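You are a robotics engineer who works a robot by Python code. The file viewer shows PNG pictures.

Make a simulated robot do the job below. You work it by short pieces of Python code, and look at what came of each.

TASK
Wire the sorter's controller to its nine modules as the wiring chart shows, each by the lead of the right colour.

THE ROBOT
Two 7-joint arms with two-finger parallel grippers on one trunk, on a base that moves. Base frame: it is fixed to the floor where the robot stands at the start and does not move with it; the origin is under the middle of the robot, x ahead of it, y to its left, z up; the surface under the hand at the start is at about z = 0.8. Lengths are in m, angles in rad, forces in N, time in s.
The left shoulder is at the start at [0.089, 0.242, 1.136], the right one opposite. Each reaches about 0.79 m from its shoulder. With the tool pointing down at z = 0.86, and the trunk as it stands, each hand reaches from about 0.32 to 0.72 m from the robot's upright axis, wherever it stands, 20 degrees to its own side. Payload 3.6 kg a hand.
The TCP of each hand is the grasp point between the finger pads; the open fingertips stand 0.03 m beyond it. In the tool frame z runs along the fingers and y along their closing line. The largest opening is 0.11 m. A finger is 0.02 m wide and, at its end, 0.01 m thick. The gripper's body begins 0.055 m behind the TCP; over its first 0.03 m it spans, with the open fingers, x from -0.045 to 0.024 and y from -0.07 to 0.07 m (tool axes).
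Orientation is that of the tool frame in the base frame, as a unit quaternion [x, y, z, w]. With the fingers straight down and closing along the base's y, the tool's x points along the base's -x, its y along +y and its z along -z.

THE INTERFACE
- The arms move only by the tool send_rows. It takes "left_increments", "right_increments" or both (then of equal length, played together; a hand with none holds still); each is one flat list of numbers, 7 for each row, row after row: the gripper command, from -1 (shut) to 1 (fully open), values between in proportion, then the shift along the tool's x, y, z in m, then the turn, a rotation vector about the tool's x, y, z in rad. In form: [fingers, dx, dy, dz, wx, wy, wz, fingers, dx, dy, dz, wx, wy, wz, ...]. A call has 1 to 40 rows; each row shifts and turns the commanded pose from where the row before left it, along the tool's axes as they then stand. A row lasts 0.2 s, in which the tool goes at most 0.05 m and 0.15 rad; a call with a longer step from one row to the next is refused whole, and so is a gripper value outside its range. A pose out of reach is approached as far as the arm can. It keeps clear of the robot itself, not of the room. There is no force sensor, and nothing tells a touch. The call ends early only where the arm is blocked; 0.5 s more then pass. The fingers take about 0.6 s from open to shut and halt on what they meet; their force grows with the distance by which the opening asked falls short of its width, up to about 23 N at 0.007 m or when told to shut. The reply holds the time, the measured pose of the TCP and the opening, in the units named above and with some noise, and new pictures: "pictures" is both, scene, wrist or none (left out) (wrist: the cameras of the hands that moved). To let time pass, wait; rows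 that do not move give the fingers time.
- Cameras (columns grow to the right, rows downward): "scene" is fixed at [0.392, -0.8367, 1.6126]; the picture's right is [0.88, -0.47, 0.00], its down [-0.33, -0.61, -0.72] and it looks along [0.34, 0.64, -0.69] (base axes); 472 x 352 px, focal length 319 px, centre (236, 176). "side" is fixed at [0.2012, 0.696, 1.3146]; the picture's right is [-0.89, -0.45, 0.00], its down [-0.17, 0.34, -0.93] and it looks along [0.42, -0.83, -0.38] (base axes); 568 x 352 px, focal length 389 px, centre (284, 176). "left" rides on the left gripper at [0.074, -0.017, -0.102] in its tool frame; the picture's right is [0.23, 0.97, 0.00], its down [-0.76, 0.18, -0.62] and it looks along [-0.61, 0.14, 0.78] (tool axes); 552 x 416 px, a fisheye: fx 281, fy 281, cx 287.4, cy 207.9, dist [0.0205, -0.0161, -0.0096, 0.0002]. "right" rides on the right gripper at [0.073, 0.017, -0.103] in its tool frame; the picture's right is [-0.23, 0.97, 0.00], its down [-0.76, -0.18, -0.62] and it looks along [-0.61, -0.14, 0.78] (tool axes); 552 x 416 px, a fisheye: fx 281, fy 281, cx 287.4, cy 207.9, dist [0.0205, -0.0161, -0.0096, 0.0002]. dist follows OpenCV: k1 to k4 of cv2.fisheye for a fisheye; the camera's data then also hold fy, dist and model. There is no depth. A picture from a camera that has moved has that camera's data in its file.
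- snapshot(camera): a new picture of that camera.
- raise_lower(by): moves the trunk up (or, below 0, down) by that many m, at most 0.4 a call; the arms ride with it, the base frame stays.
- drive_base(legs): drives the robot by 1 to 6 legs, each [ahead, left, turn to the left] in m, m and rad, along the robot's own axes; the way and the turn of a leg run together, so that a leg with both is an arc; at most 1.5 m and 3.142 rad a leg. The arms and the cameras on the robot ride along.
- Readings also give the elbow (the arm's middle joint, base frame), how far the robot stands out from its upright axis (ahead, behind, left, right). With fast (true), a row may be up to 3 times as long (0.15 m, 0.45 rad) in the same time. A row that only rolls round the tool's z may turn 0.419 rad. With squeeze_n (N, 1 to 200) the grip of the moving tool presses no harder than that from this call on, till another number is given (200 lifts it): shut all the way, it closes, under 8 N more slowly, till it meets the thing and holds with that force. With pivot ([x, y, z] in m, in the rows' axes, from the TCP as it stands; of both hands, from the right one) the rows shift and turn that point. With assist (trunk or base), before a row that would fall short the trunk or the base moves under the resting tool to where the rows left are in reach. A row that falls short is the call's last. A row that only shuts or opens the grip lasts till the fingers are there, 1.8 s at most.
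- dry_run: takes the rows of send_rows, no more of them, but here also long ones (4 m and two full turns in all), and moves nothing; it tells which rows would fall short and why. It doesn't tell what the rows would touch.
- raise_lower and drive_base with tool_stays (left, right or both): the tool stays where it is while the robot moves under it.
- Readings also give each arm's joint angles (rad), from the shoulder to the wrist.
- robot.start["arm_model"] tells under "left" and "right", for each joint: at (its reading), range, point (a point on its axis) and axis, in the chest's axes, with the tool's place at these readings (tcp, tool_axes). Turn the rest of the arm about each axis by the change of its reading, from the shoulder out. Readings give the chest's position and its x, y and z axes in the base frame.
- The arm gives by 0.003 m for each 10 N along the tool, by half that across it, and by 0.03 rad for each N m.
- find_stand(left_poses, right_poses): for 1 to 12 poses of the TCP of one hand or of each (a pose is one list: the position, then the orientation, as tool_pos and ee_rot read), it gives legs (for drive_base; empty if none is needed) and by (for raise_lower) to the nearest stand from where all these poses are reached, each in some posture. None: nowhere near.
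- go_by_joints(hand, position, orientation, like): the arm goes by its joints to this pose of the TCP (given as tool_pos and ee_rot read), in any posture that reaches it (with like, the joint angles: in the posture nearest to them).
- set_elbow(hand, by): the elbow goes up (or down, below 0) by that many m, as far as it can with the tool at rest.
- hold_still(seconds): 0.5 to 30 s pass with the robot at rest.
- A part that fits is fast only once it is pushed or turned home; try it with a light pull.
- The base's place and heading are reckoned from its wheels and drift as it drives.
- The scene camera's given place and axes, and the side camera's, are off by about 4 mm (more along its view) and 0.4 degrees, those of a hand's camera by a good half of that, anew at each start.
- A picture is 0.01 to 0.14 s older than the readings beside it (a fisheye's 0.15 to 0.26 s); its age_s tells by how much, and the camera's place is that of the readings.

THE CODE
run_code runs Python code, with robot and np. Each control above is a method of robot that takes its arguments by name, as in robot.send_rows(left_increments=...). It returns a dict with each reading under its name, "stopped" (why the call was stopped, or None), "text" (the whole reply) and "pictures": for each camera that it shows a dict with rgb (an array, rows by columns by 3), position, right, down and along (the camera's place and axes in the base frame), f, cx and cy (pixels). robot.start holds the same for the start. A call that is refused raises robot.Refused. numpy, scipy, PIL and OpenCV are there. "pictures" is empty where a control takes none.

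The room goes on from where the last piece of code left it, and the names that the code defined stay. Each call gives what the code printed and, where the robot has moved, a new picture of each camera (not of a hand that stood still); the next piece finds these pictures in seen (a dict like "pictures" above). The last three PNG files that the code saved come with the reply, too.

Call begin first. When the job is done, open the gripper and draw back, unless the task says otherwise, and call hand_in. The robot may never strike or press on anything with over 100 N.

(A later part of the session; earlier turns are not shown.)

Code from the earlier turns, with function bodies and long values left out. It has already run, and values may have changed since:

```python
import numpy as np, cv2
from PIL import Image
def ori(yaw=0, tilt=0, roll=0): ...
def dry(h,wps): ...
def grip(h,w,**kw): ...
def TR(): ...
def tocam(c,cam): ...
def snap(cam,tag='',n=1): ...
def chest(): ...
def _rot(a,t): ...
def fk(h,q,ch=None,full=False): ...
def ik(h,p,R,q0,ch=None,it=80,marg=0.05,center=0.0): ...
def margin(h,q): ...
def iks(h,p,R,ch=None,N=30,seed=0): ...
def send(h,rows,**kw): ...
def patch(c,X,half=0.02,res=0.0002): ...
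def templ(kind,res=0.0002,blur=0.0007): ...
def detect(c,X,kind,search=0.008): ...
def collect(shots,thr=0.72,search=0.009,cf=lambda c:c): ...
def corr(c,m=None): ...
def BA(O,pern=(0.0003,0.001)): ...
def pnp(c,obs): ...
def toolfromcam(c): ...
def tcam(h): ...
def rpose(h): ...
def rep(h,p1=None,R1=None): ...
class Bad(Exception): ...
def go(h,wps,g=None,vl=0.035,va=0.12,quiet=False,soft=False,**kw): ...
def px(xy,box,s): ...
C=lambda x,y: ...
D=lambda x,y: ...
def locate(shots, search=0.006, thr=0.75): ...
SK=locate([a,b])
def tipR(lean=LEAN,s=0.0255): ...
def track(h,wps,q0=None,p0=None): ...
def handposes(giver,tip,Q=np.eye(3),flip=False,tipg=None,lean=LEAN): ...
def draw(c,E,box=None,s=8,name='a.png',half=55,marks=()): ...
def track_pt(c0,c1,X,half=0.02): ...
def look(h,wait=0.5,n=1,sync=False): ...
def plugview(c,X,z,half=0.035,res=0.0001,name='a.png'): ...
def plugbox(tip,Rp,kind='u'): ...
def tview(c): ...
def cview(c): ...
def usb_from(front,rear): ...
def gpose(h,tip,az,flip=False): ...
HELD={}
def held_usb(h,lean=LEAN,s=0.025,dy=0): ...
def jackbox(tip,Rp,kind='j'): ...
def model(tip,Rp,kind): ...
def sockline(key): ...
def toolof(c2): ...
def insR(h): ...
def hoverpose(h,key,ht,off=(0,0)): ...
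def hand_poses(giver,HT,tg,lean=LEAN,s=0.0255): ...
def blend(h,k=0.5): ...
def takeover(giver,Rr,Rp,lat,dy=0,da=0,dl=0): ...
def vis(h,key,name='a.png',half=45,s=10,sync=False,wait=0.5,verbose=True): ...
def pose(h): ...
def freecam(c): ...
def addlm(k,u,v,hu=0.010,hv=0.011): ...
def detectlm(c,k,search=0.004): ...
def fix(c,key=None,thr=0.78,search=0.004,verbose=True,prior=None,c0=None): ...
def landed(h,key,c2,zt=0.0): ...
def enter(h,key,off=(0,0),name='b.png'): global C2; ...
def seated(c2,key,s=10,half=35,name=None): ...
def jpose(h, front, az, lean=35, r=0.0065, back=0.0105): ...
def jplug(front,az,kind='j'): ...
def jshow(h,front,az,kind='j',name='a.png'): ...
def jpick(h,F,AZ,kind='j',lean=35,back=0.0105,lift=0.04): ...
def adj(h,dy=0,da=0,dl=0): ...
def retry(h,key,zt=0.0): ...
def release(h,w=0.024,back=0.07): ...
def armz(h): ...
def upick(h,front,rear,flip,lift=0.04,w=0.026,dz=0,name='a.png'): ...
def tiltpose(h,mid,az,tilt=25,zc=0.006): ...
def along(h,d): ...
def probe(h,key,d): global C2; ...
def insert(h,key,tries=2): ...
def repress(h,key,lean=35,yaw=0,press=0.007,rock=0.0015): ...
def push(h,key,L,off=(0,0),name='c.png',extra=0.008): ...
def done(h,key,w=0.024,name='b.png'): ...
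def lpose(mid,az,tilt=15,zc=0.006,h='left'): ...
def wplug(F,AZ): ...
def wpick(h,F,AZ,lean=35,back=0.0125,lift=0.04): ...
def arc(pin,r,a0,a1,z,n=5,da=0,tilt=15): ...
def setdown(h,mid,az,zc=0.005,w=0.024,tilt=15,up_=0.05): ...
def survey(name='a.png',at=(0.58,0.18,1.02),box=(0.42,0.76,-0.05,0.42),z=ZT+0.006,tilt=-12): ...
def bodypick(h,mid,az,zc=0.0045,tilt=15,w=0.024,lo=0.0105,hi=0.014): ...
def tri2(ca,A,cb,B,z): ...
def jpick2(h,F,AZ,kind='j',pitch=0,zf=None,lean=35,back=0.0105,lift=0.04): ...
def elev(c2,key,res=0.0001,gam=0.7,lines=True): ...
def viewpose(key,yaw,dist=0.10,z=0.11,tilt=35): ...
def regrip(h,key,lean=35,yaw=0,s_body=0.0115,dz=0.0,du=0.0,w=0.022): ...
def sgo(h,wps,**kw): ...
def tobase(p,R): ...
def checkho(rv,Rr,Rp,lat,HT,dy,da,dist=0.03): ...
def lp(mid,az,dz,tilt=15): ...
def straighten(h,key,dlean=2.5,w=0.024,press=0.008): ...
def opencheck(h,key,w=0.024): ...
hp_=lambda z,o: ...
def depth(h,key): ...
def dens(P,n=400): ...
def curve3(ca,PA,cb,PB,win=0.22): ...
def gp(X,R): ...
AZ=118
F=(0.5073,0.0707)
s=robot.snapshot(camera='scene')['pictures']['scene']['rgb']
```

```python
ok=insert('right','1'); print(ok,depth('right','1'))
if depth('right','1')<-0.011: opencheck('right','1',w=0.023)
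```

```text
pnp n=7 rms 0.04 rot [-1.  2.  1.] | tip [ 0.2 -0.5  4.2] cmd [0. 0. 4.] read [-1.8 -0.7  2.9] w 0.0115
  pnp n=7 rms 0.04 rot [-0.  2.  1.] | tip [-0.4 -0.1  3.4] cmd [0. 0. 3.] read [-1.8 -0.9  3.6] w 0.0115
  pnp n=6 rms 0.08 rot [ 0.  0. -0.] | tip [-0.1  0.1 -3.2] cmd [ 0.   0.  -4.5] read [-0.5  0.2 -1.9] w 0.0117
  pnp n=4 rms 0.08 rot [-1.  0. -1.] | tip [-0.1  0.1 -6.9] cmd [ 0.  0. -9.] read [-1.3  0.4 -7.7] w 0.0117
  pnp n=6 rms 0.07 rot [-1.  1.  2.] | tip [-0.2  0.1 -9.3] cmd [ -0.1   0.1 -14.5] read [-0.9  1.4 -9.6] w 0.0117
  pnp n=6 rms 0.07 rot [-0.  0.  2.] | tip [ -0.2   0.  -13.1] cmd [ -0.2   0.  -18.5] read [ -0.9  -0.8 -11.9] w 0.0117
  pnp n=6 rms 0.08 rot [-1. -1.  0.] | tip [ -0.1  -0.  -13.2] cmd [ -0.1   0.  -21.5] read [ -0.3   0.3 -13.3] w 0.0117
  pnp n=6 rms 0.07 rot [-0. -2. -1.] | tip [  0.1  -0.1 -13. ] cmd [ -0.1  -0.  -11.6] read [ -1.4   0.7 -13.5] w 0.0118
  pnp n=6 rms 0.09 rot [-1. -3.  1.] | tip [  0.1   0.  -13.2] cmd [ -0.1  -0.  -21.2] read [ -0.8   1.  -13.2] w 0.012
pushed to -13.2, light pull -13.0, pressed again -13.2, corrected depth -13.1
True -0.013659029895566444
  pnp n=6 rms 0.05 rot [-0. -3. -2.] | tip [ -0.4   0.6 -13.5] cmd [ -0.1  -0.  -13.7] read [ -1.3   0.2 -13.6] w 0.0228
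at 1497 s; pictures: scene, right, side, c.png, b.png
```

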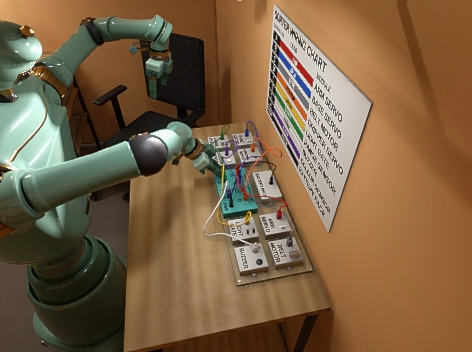

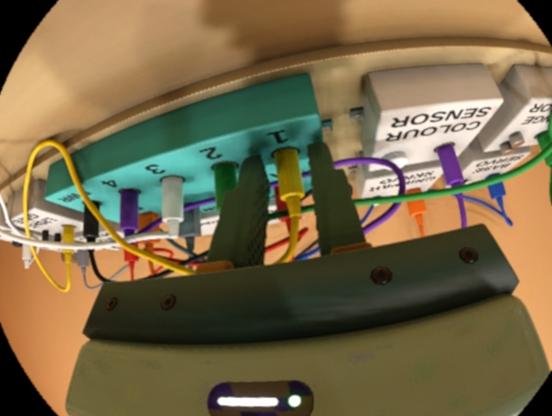

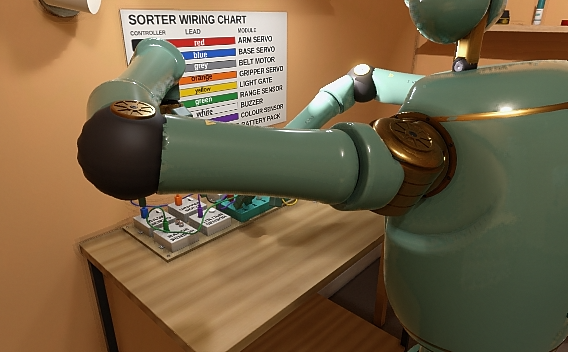

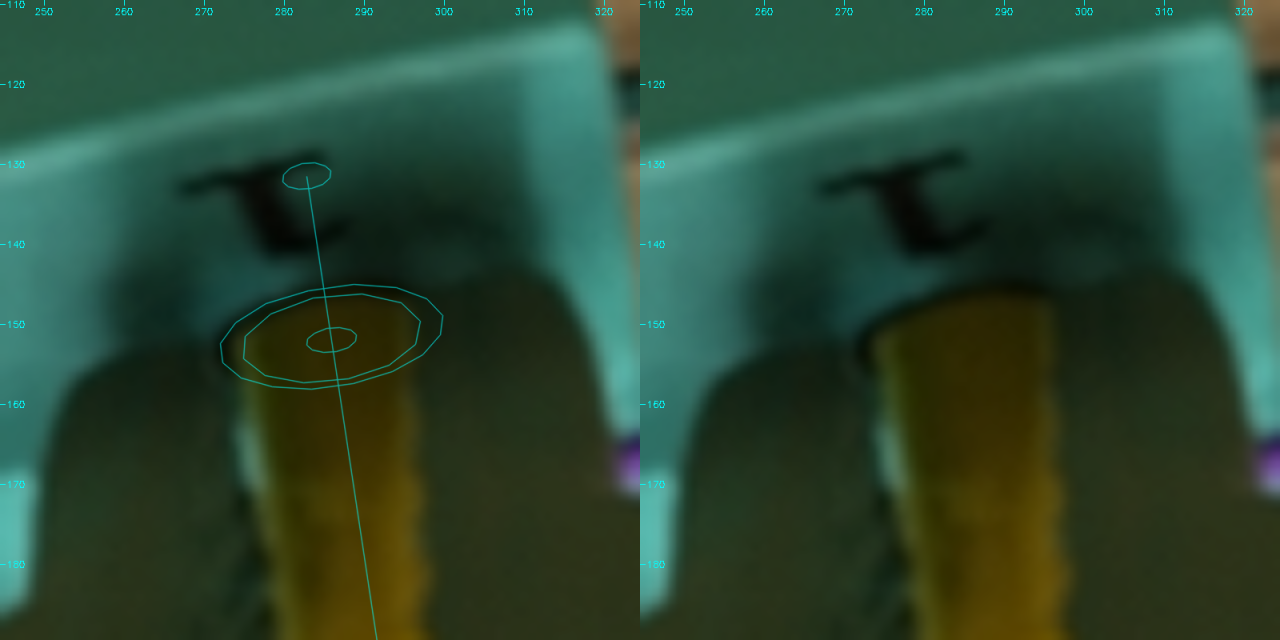

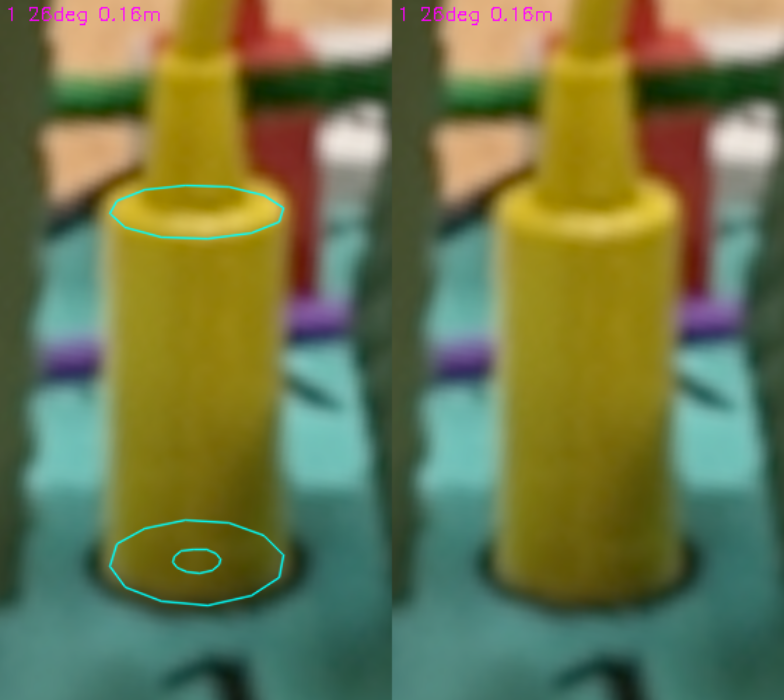

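```python
c2=done('right','1',0.023,name='c.png')
def sheet(c2,keys,name):
    Image.fromarray(np.vstack([np.hstack([elev(c2,k) for k in keys]),np.hstack([elev(c2,k,lines=False) for k in keys])])).save(name)
sgo('right',[(np.array([0.635,0.04,0.93]),ori(0,35))],vl=0.015,quiet=True); grip('right',0.11)
c2,ob=fix(look('right',n=4)); sheet(c2,['1','2','3','4','PWR'],'a.png'); sheet(c2,['A','B','C','D'],'b.png'); print(SK.keys())
```

```text
pnp n=6 rms 0.05 rot [ 0. -2. -0.] |  pnp n=6 rms 0.04 rot [-0.  0.  1.] |dict_keys(['1', '2', '3', '4', 'PWR', 'A', 'B', 'C', 'D', 'range', 'colour', 'light', 'buzzer', 'battery', 'base', 'gripper', 'arm', 'belt'])
at 1502 s; pictures: scene, right, side, c.png, a.png, b.png
```

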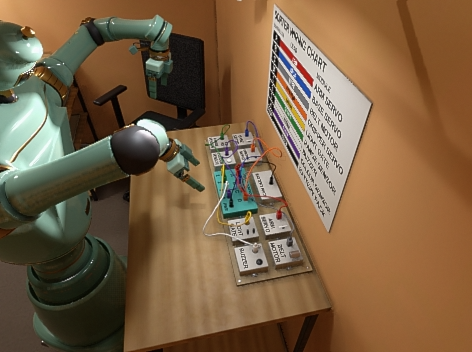

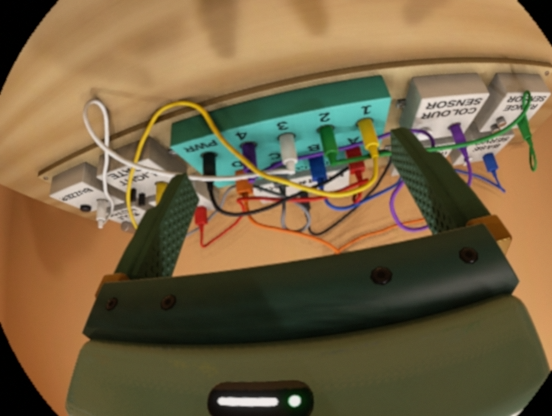

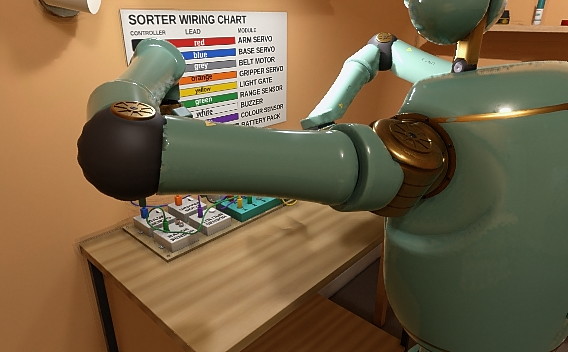

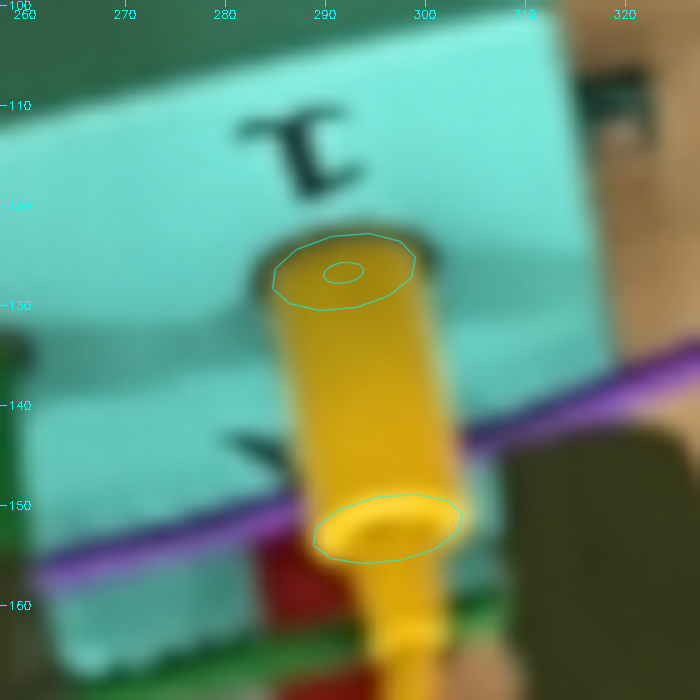

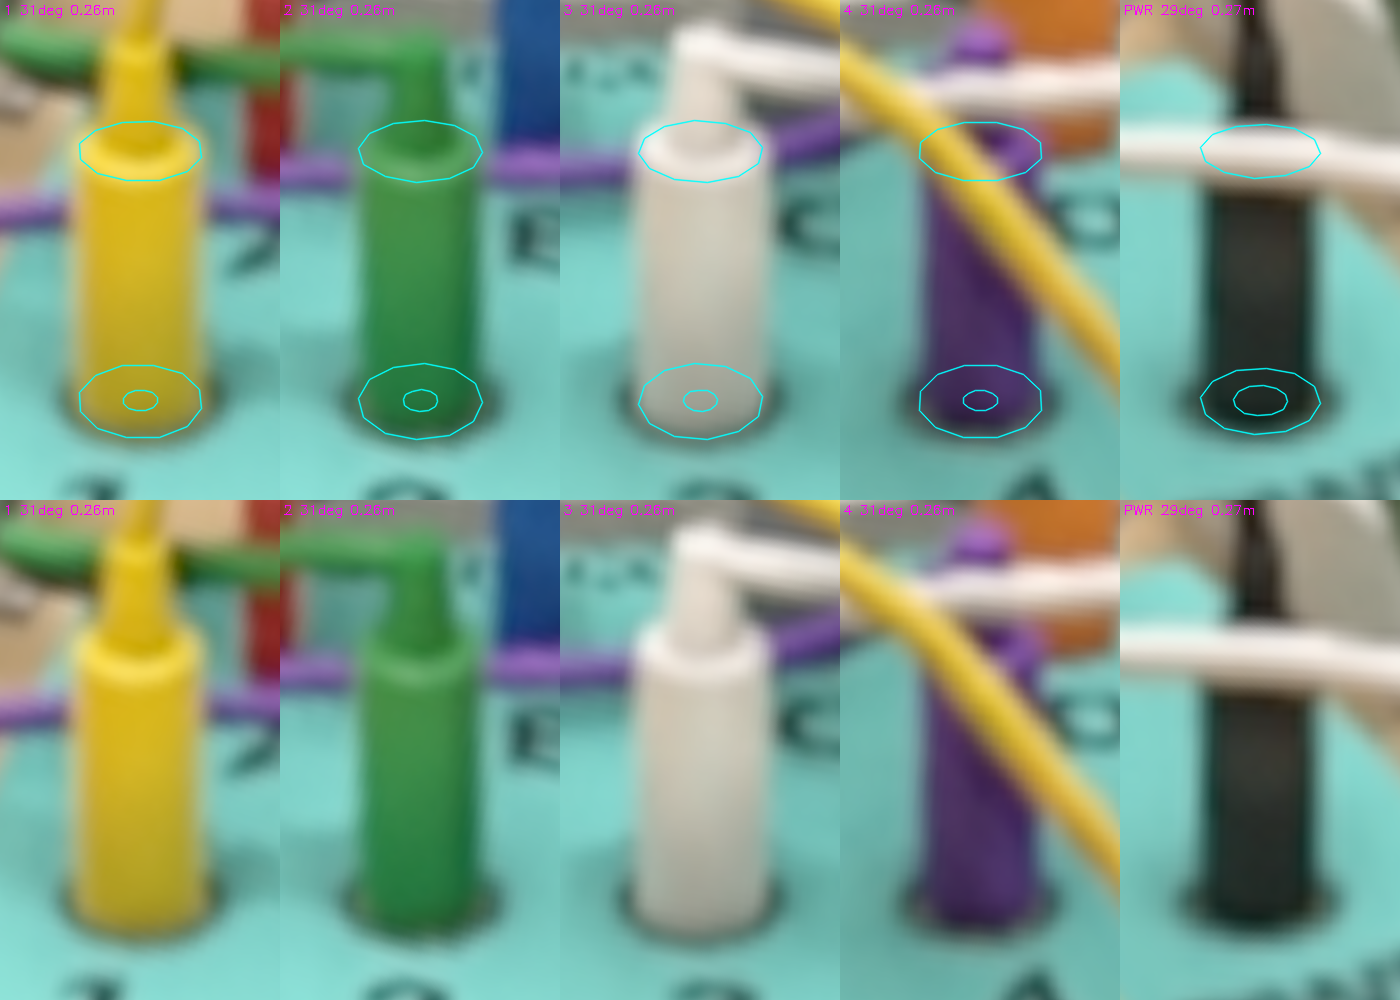

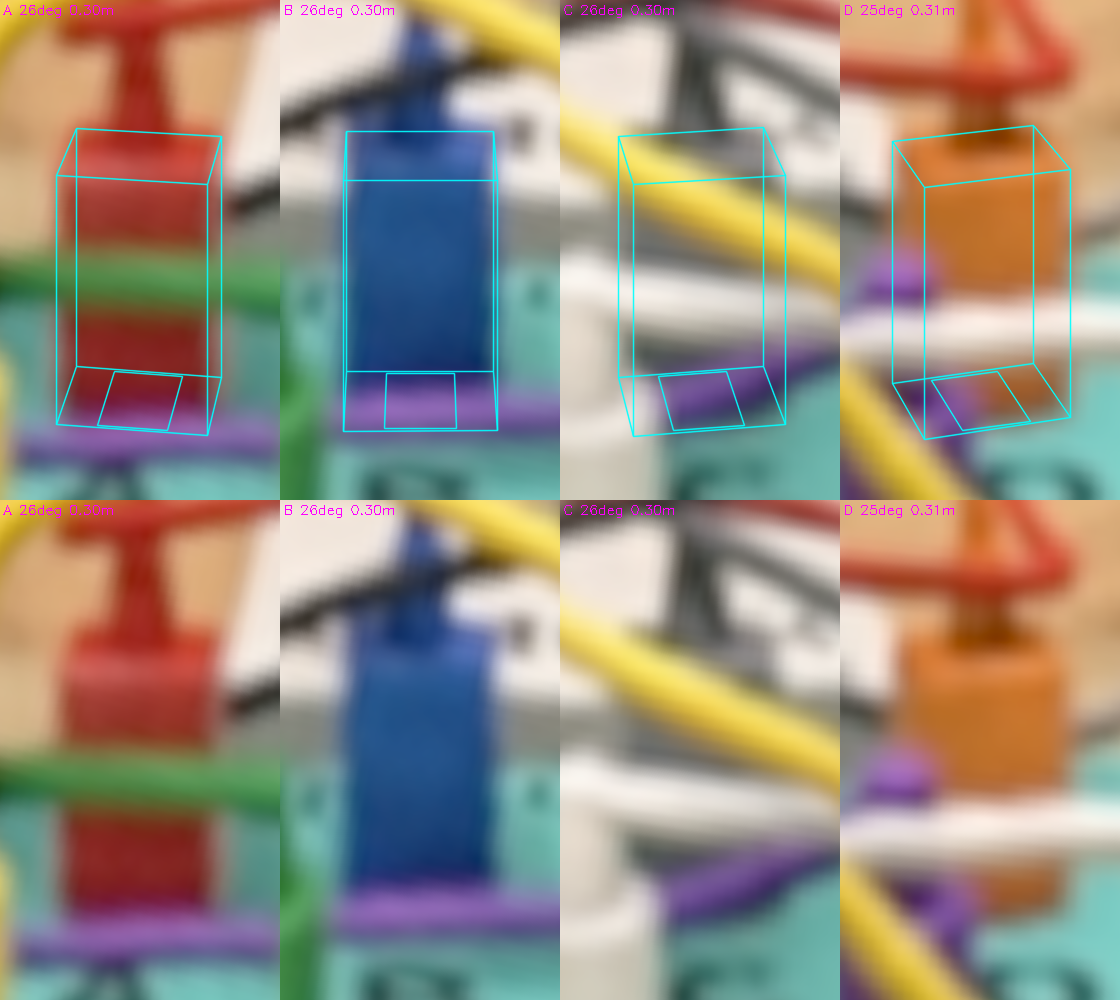

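```python
sgo('right',[(np.array([0.66,0.04,0.975]),ori(0,32)),(np.array([0.715,0.04,0.97]),ori(0,30))],vl=0.015,quiet=True)
c2,ob=fix(look('right',n=5)); sheet(c2,['A','B','C','D','battery'],'a.png')
Image.fromarray(cv2.resize(c2['rgb'][20:280,80:480],None,fx=3.4,fy=3.4,interpolation=cv2.INTER_CUBIC)).save('b.png')
```

```text
pnp n=8 rms 0.06 rot [ 0. -2. -1.] |
at 1505 s; pictures: scene, right, side, a.png, b.png
```

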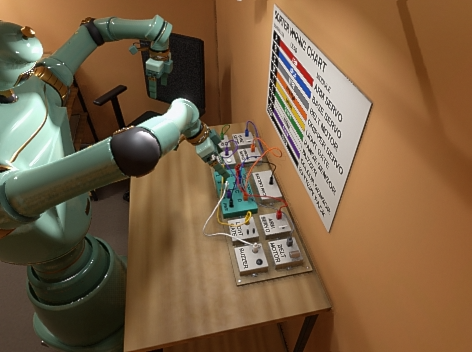

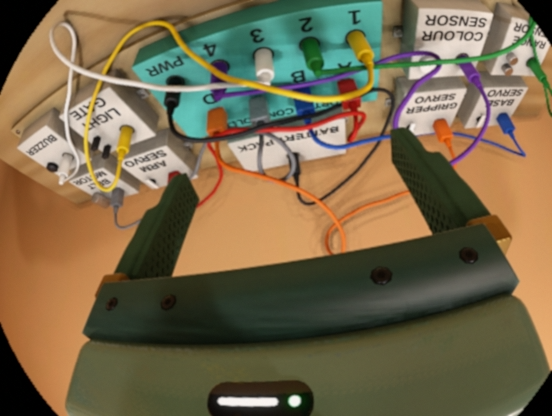

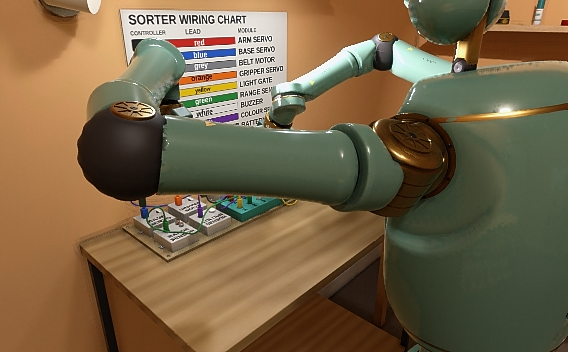

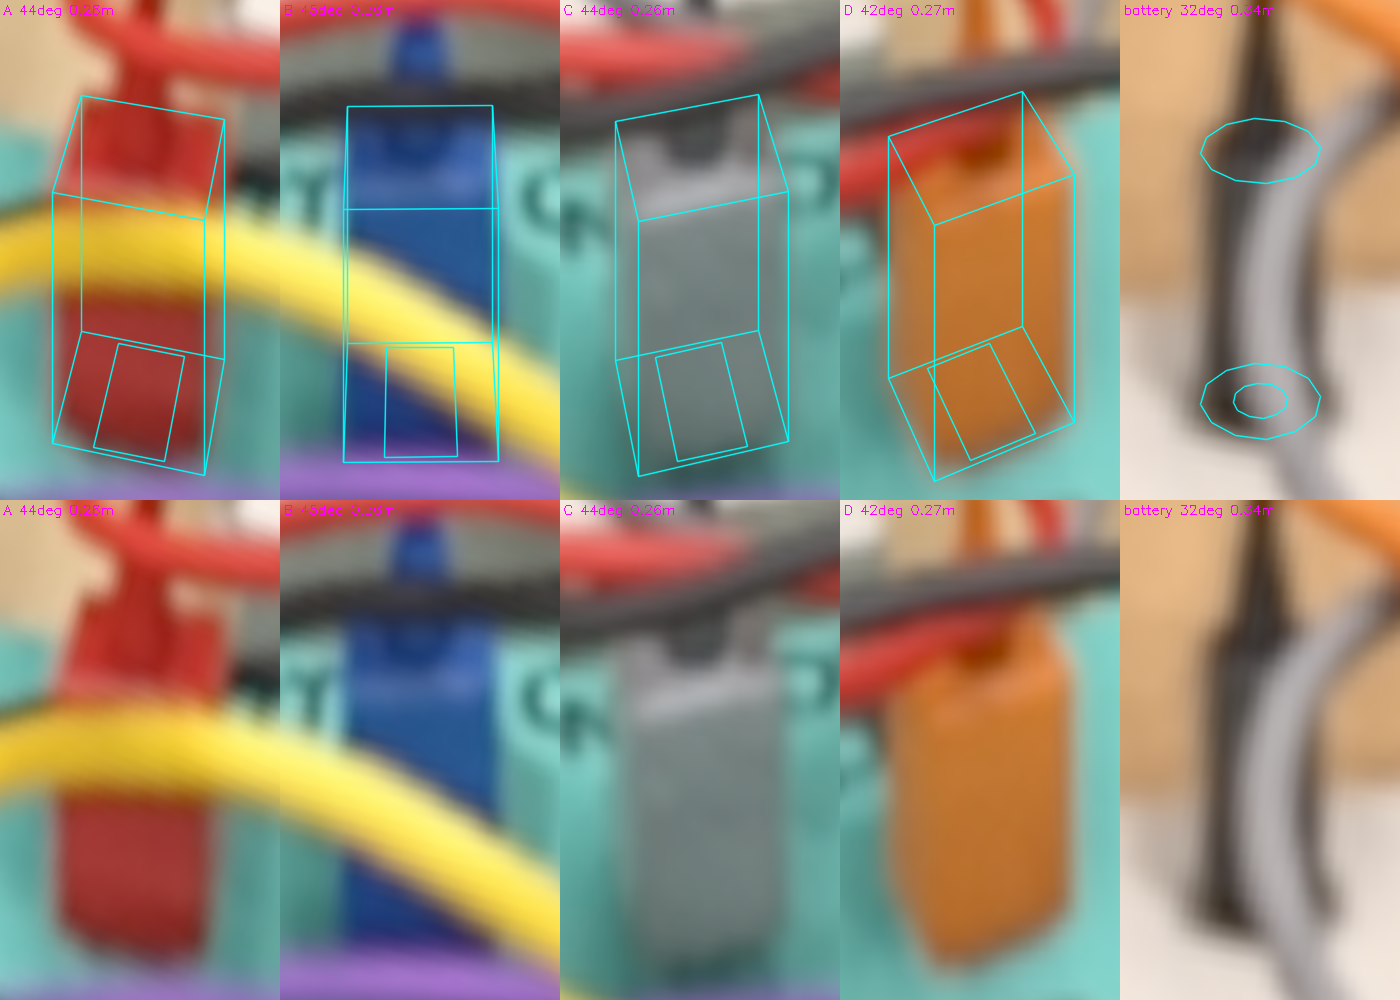

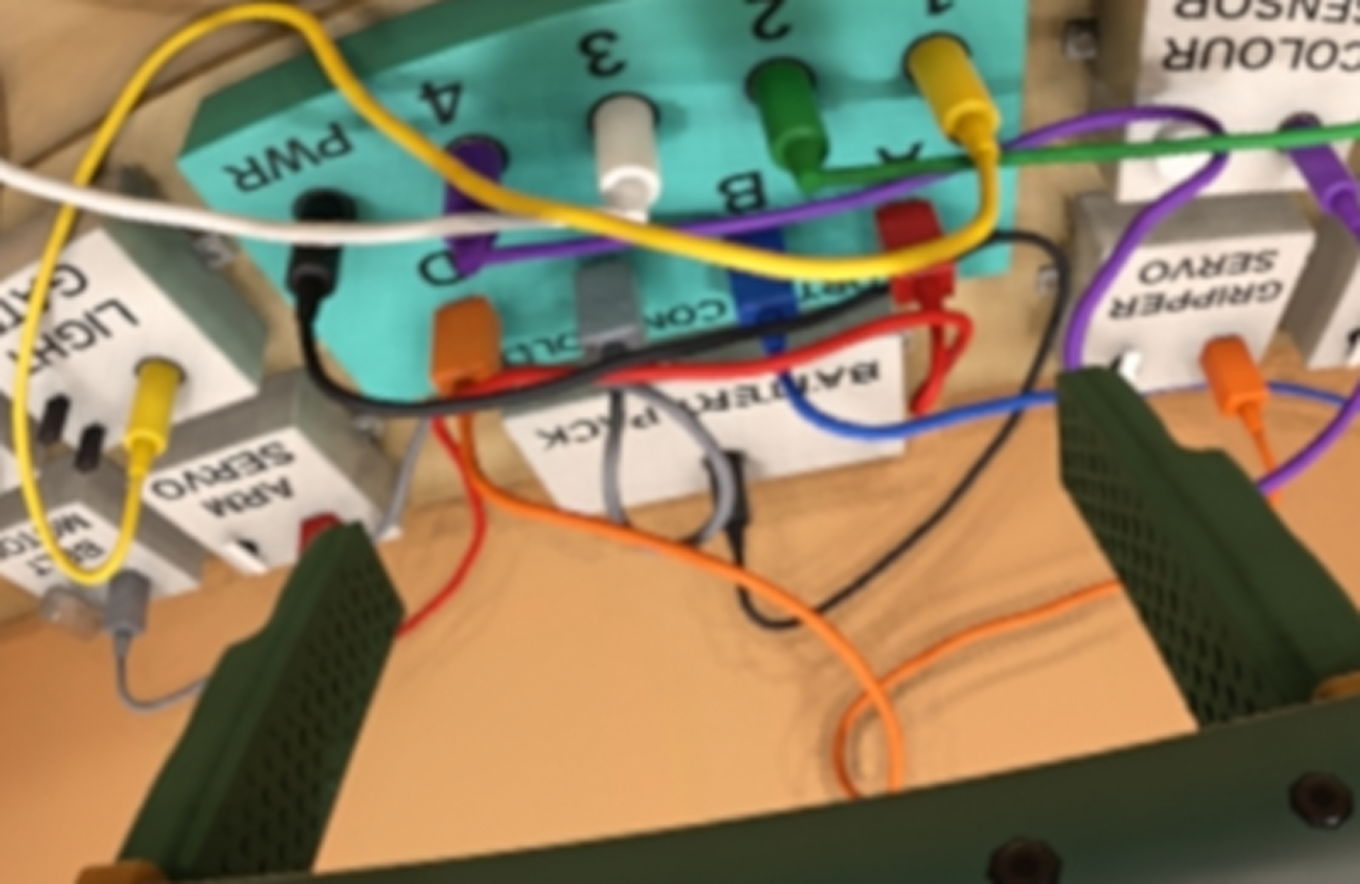

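```python
sgo('right',[(np.array([0.63,0.04,0.97]),ori(0,38)),(np.array([0.635,0.035,0.91]),ori(0,52))],vl=0.015,quiet=True)
c2,ob=fix(look('right',n=6)); sheet(c2,['A','B','C','D','battery'],'a.png')
sgo('right',[(np.array([0.635,0.03,0.885]),ori(0,58))],vl=0.015,quiet=True)
c3,ob=fix(look('right',n=6)); sheet(c3,['A','B','C','D','battery'],'b.png')
```

```text
pnp n=5 rms 0.03 rot [ 0.  1. -2.] |  pnp n=2 rms 0.02 rot [-0. -1.  2.] |
at 1509 s; pictures: scene, right, side, a.png, b.png
```

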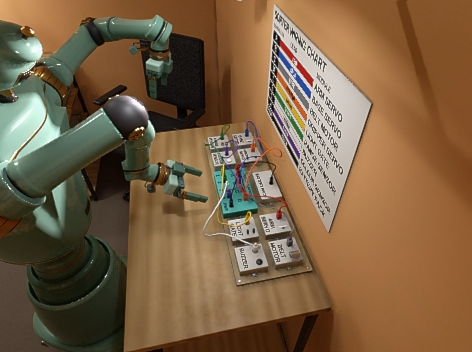

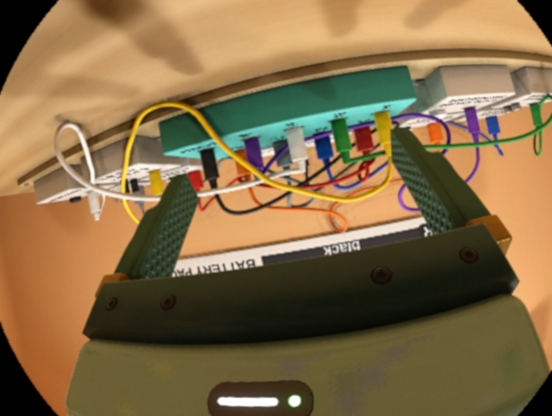

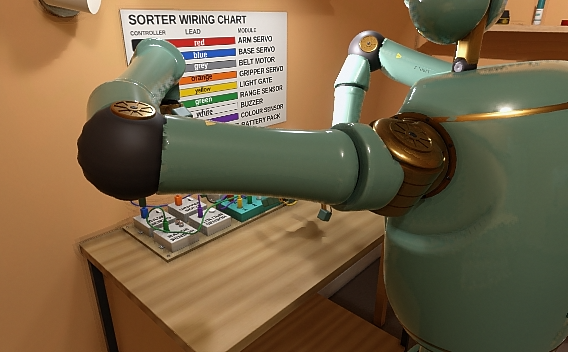

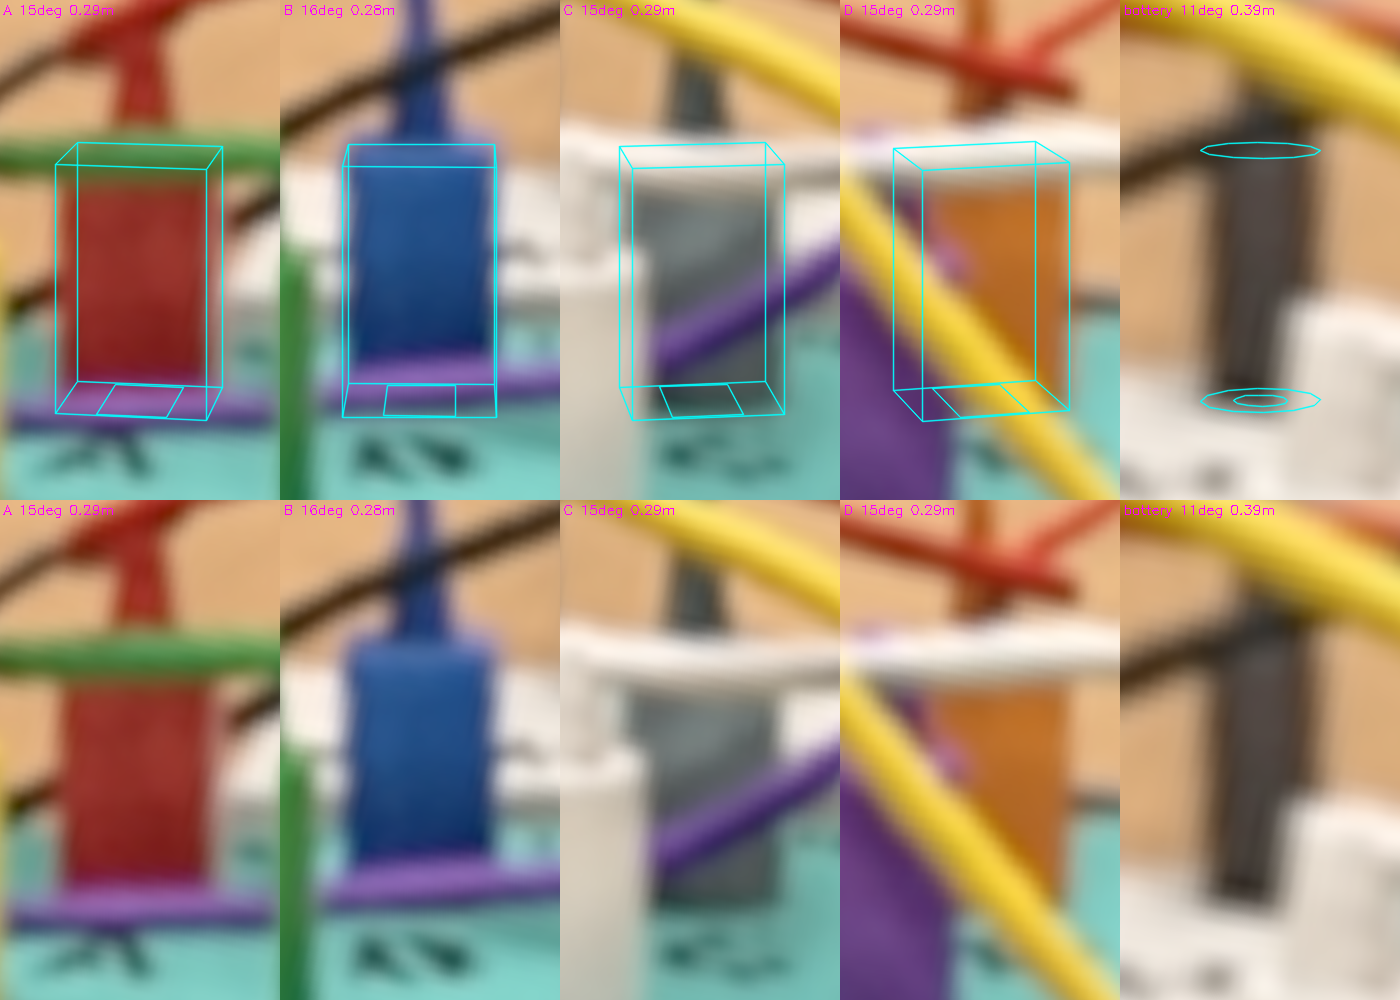

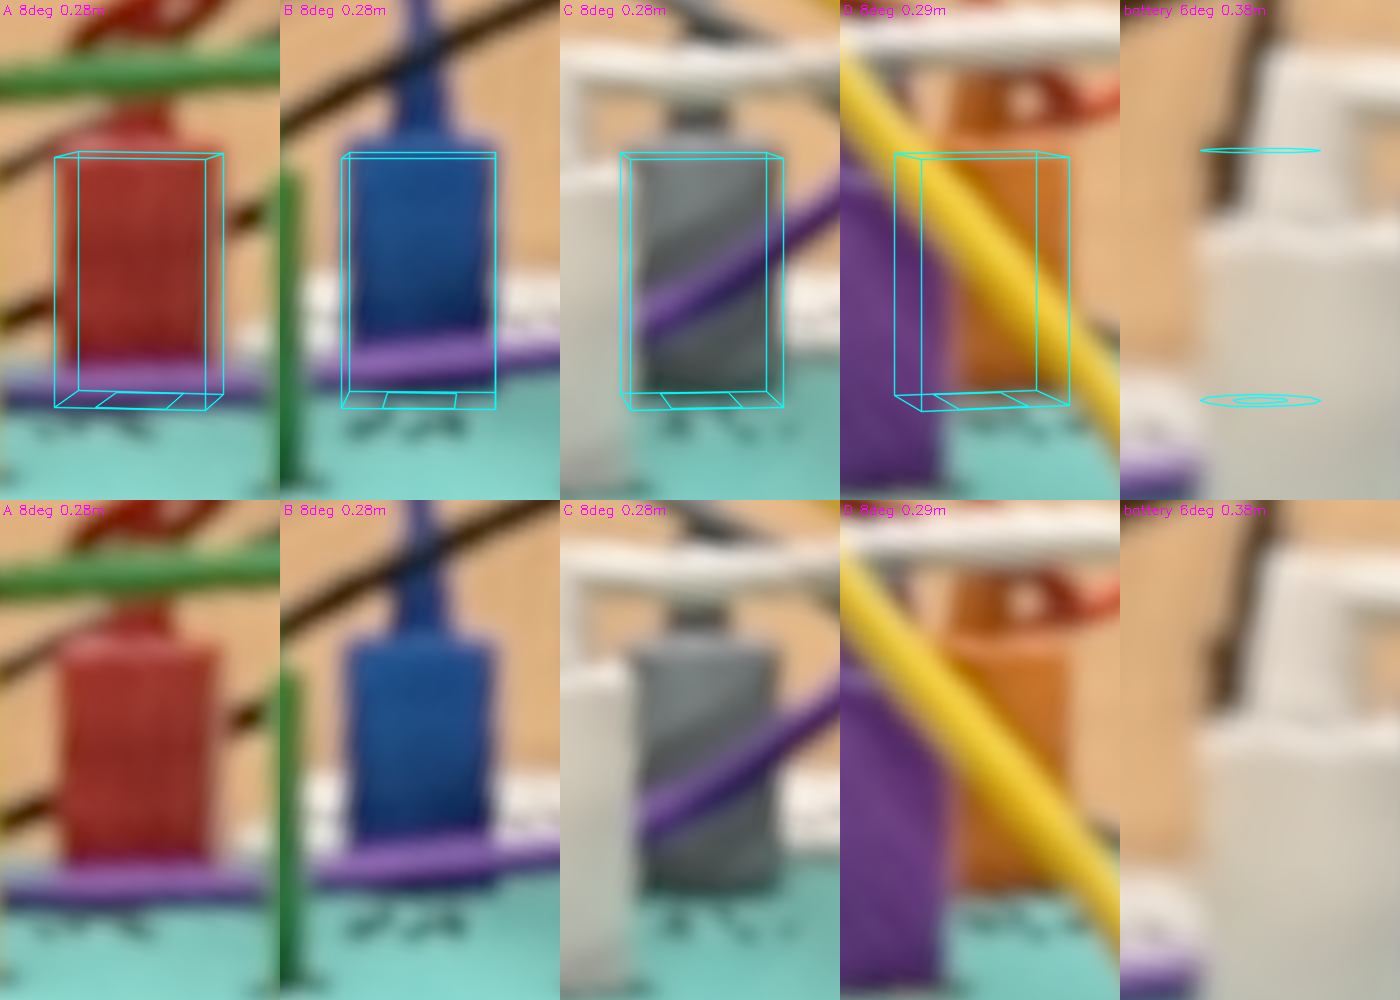

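```python
sgo('right',[(np.array([0.62,0.02,0.96]),ori(0,42)),(np.array([0.66,-0.10,0.99]),ori(0,35)),(np.array([0.70,-0.175,0.96]),ori(0,38))],vl=0.02,quiet=True)
c2,ob=fix(look('right',n=5)); sheet(c2,['light','buzzer','arm','belt','battery'],'a.png')
Image.fromarray(cv2.resize(c2['rgb'][20:280,80:540],None,fx=3,fy=3,interpolation=cv2.INTER_CUBIC)).save('b.png')
sgo('right',[(np.array([0.76,-0.17,0.985]),ori(0,40))],vl=0.02,quiet=True)
c3,ob=fix(look('right',n=5)); sheet(c3,['arm','belt','battery','D','PWR'],'c.png')
```

```text
pnp n=4 rms 0.03 rot [-0. -1. -1.] |  pnp n=3 rms 0.03 rot [ 1.  0. -1.] |
at 1515 s; pictures: scene, right, side, a.png, b.png, c.png
```

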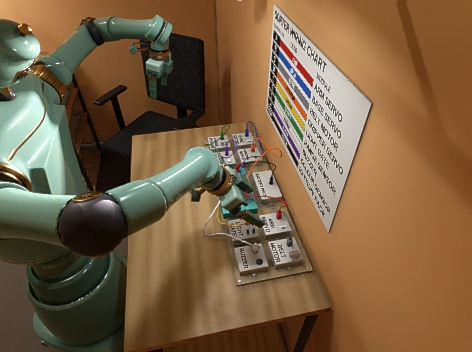

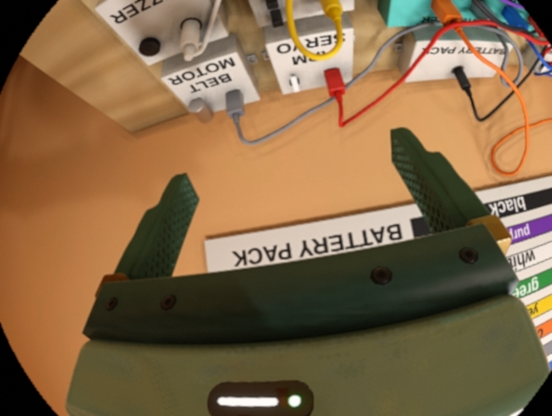

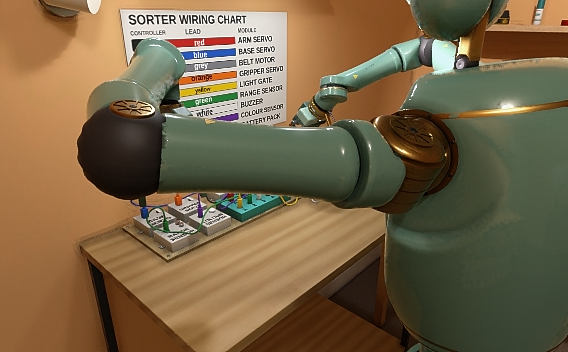

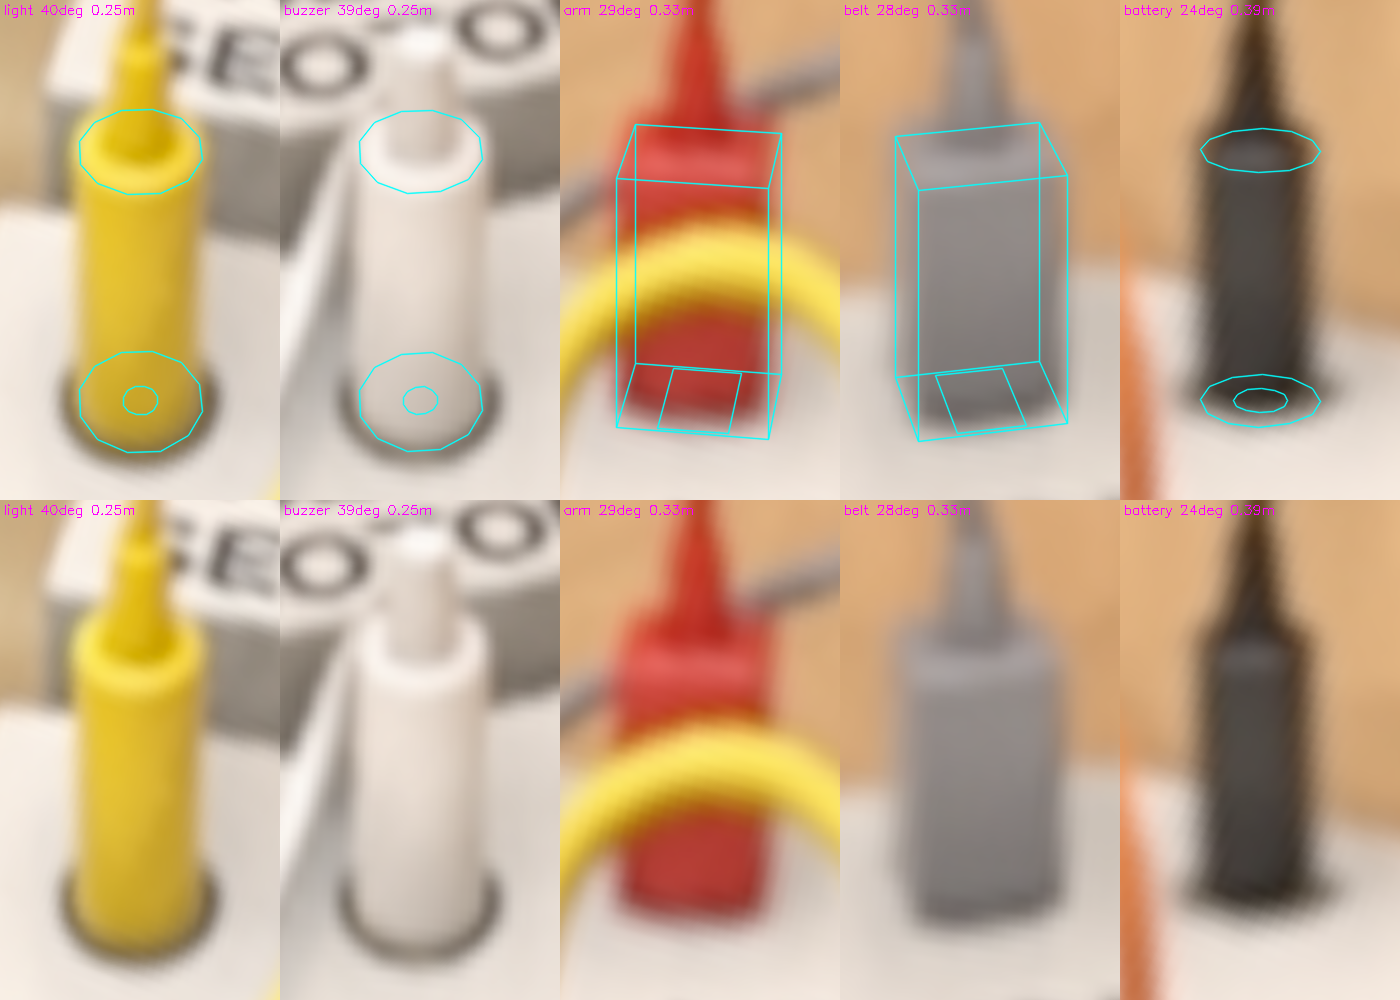

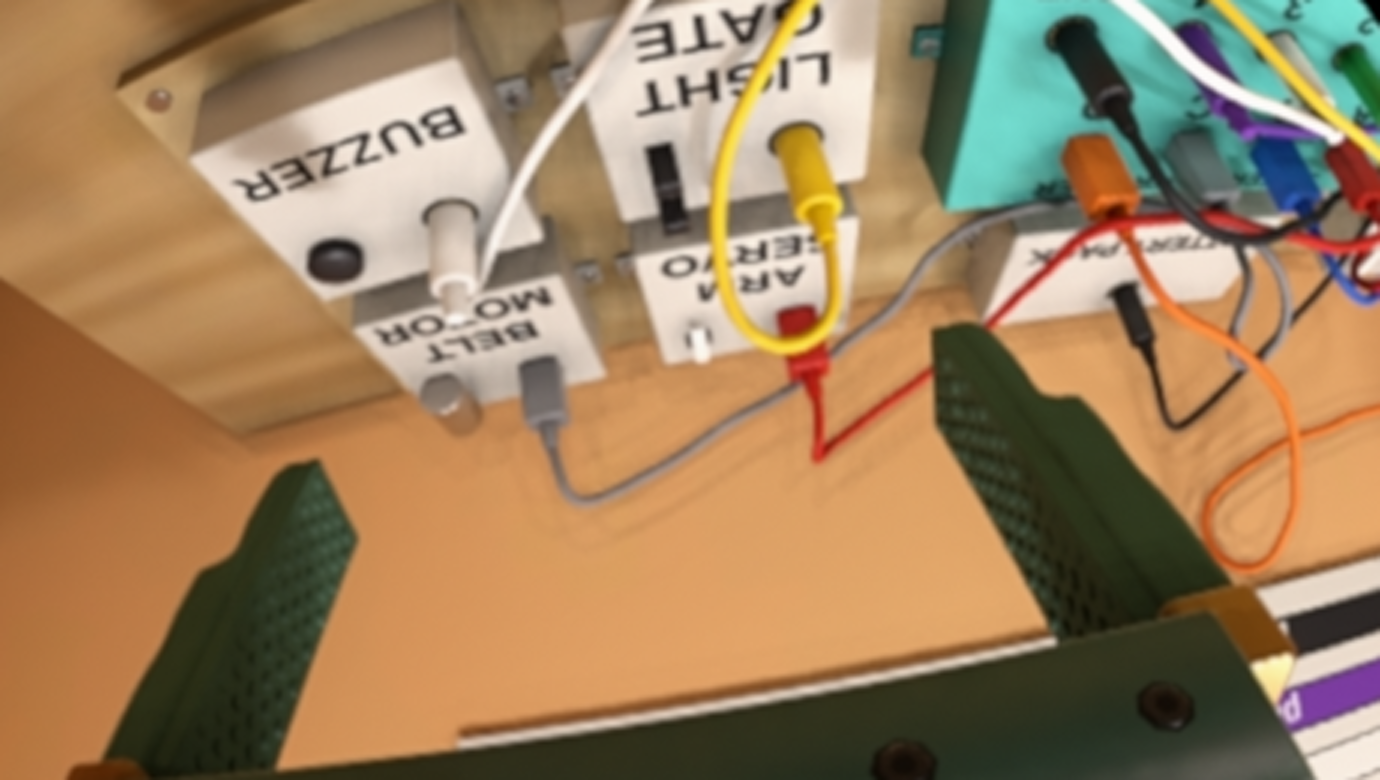

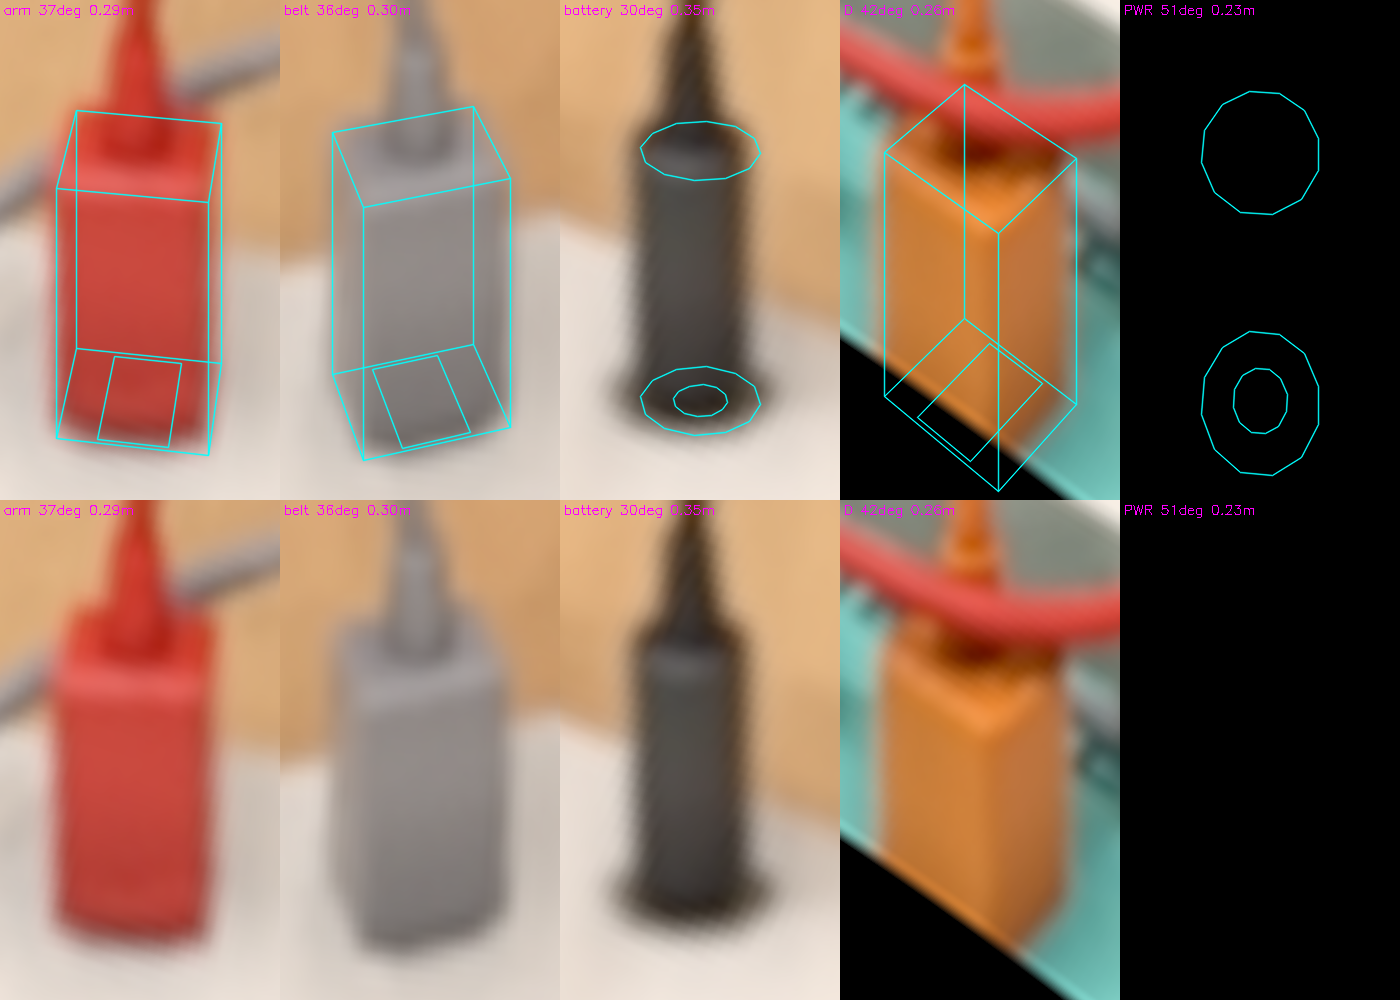

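```python
sgo('right',[(np.array([0.68,-0.19,1.03]),ori(0,35)),(np.array([0.62,-0.22,1.05]),ori(-5,30)),(np.array([0.59,-0.33,1.08]),ori(-25,28))],quiet=True)
sgo('left',[(np.array([0.60,0.30,1.03]),ori(-8,15)),(np.array([0.68,0.26,0.975]),ori(0,38))],vl=0.025,quiet=True); grip('left',0.11)
c2,ob=fix(look('left',n=5)); sheet(c2,['range','colour','base','gripper','A'],'a.png')
Image.fromarray(cv2.resize(c2['rgb'][20:280,20:480],None,fx=3,fy=3,interpolation=cv2.INTER_CUBIC)).save('b.png')
sgo('left',[(np.array([0.745,0.27,1.0]),ori(0,40))],vl=0.02,quiet=True)
c3,ob=fix(look('left',n=5)); sheet(c3,['base','gripper','battery','A','B'],'c.png')
```

```text
pnp n=5 rms 0.04 rot [ 1. -1. -2.] |  no landmarks seen
at 1523 s; pictures: scene, right, left, side, a.png, b.png, c.png
```

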